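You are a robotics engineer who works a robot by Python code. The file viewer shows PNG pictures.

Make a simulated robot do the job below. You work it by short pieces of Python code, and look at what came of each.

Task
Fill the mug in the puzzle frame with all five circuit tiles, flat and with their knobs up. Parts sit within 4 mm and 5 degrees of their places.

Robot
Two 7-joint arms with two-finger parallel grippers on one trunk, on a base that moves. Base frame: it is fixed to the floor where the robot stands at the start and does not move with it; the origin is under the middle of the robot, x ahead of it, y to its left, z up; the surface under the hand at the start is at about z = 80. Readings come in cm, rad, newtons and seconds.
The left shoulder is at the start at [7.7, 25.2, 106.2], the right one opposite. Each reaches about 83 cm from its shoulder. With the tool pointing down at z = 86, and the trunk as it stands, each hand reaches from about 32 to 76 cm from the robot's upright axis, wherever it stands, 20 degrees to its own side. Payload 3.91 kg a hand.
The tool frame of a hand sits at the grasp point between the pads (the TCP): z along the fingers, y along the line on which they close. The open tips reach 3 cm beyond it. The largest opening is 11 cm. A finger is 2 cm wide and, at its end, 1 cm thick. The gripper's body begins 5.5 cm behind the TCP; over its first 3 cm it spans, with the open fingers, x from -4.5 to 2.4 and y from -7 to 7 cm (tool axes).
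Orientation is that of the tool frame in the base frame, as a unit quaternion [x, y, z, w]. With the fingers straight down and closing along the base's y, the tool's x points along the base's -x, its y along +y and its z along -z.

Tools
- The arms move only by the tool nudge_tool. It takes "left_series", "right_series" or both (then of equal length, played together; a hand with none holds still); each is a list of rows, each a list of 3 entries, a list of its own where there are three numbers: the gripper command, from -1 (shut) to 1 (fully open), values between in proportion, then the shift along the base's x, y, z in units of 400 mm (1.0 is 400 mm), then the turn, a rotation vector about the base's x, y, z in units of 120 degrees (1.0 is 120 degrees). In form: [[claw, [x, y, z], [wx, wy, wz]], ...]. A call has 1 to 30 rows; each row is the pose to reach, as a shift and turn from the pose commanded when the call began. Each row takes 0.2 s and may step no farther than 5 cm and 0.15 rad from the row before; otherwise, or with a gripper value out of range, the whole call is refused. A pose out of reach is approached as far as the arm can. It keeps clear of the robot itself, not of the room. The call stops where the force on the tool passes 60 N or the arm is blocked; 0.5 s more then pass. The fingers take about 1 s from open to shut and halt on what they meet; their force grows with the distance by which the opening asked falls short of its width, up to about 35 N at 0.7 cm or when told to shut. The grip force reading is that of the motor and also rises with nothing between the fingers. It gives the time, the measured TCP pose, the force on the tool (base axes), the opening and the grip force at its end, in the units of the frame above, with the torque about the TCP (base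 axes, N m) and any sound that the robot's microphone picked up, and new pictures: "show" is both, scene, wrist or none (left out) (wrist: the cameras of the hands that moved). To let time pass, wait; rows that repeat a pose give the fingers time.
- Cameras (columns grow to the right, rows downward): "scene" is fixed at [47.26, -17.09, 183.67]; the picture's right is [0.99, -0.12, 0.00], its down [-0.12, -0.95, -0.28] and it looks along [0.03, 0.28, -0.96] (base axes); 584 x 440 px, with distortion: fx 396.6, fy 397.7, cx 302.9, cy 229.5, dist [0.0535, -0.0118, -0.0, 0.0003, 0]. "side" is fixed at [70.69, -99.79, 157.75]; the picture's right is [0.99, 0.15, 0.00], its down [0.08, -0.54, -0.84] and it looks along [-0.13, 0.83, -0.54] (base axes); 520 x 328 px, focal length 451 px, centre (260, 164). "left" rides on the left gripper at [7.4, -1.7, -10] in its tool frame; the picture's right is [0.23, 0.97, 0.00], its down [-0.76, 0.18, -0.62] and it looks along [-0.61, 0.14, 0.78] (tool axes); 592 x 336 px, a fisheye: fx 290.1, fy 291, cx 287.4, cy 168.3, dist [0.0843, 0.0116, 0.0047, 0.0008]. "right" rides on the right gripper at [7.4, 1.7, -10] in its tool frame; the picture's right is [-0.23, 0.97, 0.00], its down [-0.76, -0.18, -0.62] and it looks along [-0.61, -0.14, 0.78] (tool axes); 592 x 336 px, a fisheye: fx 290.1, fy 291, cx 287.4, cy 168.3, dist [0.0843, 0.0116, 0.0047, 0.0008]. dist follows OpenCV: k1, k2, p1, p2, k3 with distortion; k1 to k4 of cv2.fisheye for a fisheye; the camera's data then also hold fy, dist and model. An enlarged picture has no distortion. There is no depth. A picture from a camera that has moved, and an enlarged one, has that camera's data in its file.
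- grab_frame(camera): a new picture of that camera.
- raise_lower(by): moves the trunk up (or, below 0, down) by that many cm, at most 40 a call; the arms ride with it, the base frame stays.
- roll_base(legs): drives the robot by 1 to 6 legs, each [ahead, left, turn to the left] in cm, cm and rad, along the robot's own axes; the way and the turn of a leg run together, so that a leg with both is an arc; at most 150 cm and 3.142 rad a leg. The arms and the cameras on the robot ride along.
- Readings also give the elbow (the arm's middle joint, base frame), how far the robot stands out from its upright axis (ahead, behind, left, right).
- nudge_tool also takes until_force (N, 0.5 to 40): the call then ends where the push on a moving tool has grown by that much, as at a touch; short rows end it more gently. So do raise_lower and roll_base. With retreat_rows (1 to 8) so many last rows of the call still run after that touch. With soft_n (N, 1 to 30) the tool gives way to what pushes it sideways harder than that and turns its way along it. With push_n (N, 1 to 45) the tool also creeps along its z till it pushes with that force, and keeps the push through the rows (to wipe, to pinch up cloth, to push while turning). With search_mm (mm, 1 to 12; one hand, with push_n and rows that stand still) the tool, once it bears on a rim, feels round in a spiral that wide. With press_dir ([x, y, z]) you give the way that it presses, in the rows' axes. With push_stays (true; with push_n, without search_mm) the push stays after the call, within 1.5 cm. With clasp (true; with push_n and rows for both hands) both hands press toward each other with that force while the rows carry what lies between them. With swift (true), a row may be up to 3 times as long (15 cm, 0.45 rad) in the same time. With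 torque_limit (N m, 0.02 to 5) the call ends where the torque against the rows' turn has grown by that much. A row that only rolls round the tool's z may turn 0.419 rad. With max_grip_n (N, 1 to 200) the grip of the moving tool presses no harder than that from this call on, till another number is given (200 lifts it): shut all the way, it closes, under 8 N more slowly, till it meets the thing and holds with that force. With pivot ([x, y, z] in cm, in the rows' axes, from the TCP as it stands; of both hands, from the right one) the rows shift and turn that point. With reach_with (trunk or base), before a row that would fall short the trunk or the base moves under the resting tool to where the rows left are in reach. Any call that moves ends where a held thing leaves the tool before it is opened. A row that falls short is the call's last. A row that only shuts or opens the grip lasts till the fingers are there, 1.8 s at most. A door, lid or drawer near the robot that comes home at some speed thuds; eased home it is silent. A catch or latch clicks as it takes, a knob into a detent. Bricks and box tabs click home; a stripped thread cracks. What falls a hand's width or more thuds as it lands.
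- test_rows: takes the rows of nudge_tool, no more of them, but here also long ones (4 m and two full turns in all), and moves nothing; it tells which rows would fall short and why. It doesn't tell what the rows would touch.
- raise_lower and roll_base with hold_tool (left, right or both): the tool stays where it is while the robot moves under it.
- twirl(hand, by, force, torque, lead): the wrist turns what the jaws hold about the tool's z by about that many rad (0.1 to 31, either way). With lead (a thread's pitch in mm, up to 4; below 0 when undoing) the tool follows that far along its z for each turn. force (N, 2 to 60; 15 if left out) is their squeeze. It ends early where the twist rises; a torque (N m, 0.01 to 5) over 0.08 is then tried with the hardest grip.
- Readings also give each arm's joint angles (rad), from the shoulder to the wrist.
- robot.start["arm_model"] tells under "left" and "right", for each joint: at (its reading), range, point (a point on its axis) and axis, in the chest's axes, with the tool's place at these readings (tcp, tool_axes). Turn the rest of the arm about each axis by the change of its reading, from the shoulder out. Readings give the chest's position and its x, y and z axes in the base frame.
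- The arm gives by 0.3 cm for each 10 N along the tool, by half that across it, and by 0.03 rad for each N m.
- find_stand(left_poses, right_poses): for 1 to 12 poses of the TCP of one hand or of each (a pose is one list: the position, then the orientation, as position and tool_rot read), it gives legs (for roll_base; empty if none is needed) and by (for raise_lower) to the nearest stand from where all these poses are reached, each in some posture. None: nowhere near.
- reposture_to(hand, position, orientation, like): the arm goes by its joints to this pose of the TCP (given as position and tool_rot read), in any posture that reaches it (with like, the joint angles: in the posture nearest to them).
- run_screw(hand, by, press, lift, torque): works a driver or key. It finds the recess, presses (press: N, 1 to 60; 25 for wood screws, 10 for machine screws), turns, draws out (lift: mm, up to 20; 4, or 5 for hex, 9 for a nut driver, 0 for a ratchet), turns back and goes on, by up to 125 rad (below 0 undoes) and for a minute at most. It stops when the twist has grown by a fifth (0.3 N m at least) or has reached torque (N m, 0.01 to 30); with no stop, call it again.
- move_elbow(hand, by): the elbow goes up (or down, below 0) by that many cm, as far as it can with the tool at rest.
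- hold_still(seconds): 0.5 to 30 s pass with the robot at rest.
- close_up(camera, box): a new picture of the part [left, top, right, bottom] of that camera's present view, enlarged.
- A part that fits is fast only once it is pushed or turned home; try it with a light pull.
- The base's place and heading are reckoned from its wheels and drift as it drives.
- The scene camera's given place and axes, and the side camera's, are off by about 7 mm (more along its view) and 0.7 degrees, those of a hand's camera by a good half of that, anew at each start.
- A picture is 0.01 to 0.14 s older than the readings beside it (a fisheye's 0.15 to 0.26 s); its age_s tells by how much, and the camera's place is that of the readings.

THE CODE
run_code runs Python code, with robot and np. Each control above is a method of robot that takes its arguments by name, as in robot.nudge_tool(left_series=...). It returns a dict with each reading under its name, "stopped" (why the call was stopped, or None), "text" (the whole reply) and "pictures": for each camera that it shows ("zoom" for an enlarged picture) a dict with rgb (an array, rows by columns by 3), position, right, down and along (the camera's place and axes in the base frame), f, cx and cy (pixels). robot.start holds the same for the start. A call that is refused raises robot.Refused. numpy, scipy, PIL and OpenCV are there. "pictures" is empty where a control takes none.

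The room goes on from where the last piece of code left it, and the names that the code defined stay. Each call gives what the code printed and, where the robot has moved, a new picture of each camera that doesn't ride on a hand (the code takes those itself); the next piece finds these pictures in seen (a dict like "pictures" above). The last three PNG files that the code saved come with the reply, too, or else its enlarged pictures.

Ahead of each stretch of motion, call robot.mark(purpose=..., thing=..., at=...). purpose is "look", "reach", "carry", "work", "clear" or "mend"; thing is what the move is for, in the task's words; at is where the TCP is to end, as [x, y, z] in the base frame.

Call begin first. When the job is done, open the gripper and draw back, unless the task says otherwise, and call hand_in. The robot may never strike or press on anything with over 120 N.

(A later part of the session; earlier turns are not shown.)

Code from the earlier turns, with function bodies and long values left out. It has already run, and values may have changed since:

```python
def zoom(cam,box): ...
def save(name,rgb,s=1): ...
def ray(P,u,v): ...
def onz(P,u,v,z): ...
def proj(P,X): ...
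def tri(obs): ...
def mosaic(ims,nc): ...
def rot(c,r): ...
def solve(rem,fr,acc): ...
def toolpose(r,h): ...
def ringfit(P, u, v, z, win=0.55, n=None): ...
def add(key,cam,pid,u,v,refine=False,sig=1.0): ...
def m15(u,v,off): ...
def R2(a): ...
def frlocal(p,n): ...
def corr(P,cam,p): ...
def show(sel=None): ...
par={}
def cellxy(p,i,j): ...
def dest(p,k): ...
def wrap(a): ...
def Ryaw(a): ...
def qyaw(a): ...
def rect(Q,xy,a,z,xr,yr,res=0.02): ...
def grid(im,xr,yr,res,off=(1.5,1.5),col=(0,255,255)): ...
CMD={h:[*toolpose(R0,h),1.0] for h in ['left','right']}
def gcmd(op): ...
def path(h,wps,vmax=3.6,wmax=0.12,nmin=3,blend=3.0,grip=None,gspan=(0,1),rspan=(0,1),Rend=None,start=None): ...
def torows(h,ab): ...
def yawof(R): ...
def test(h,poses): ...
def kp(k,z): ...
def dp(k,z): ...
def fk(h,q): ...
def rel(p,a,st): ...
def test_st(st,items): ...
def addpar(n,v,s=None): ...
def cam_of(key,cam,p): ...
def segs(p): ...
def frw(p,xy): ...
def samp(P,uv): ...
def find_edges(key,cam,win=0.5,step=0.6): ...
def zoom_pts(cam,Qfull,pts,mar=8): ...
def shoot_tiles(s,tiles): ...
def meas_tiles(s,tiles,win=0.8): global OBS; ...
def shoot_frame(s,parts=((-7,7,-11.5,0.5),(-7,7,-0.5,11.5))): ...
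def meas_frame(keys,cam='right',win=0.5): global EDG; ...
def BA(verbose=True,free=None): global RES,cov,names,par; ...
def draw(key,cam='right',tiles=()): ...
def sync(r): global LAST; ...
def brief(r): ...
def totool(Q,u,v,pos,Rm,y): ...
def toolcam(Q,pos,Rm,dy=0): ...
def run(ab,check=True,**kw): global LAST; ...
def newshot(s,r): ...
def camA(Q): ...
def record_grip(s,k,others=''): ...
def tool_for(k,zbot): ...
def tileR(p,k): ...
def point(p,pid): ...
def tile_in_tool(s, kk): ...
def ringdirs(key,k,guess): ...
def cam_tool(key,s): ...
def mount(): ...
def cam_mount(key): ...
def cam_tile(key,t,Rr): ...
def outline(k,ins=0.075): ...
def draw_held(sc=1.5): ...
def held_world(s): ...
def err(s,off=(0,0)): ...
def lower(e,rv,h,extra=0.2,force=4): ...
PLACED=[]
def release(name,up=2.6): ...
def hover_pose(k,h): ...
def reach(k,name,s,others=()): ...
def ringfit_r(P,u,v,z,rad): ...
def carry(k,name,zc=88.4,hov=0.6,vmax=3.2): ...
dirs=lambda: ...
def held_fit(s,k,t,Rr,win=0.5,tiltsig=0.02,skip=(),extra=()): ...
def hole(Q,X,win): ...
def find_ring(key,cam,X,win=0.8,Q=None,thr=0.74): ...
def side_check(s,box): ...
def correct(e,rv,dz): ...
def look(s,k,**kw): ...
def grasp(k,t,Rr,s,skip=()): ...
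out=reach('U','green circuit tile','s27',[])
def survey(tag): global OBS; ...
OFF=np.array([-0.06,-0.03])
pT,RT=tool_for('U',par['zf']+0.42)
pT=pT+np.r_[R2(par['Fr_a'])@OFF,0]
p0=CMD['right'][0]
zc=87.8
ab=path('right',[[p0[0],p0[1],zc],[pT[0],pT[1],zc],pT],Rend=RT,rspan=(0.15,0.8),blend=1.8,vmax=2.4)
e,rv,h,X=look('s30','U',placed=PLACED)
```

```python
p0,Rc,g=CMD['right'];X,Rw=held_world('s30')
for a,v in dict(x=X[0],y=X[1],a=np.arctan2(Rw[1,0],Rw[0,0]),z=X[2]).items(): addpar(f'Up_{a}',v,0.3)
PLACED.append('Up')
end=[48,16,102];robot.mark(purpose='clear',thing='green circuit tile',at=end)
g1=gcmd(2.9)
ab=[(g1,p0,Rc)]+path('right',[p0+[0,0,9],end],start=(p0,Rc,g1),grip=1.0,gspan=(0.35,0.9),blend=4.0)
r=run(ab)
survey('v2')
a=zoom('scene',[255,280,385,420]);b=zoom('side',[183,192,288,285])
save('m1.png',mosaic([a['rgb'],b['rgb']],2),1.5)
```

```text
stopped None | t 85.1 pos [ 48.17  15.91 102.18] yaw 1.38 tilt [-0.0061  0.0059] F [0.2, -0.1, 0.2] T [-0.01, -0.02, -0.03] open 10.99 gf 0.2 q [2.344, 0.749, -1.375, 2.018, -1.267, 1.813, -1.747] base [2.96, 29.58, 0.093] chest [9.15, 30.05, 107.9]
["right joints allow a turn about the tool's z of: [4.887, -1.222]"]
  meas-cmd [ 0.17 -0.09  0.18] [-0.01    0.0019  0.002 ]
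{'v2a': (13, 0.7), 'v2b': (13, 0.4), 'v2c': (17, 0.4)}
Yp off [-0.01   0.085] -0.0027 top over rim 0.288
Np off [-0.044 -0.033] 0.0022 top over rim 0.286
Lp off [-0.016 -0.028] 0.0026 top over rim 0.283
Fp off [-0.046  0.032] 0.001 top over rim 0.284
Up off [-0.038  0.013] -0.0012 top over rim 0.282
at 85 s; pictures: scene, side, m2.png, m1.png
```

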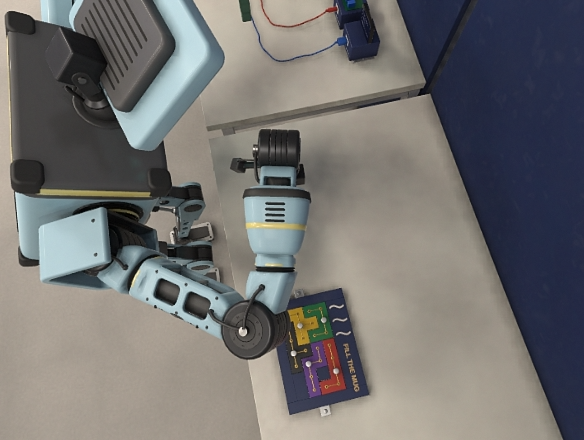

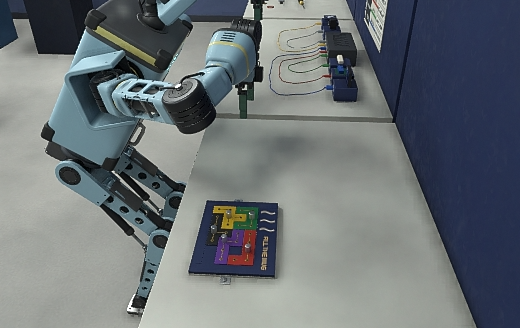

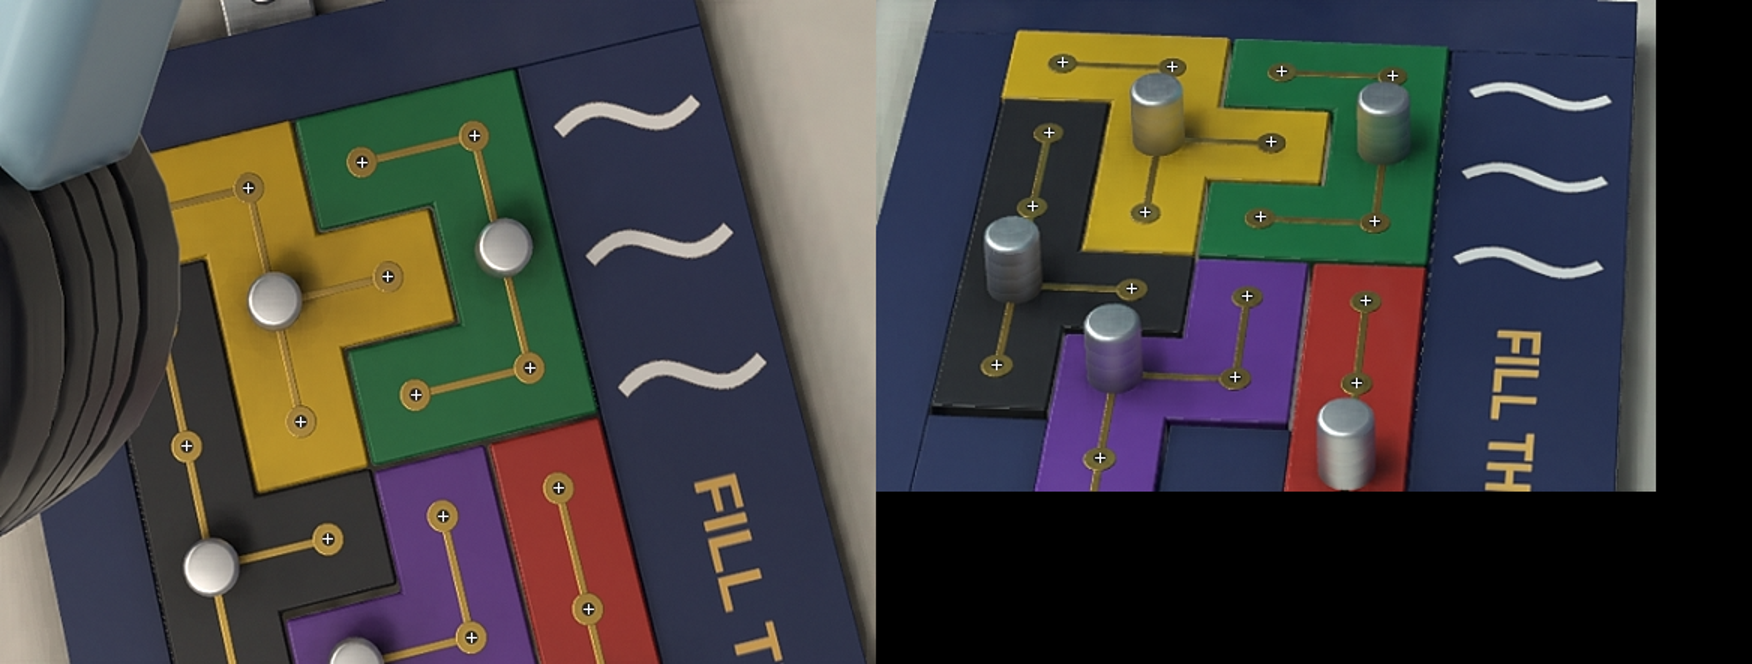

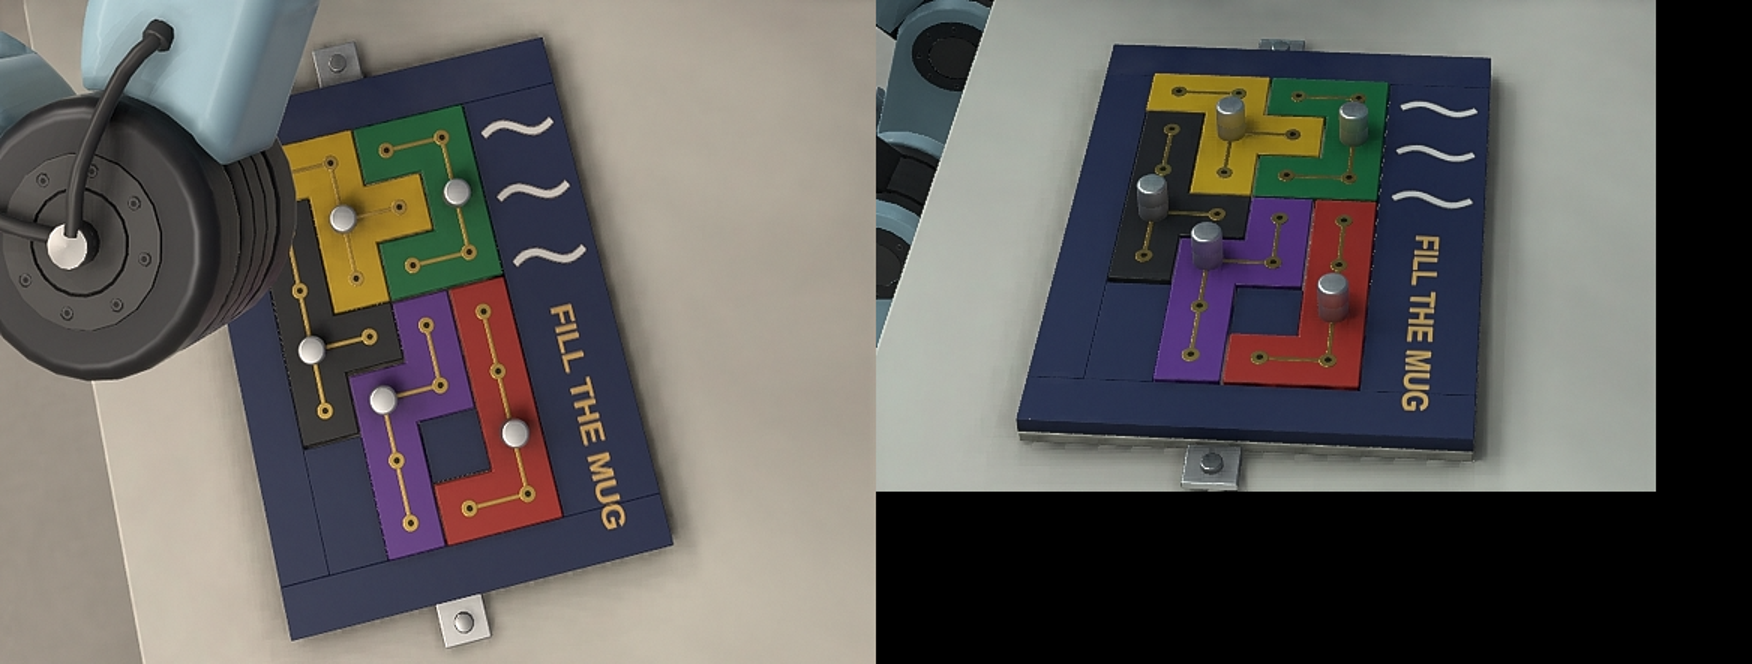

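Request:
hand_in()

```text
Handed in.
```

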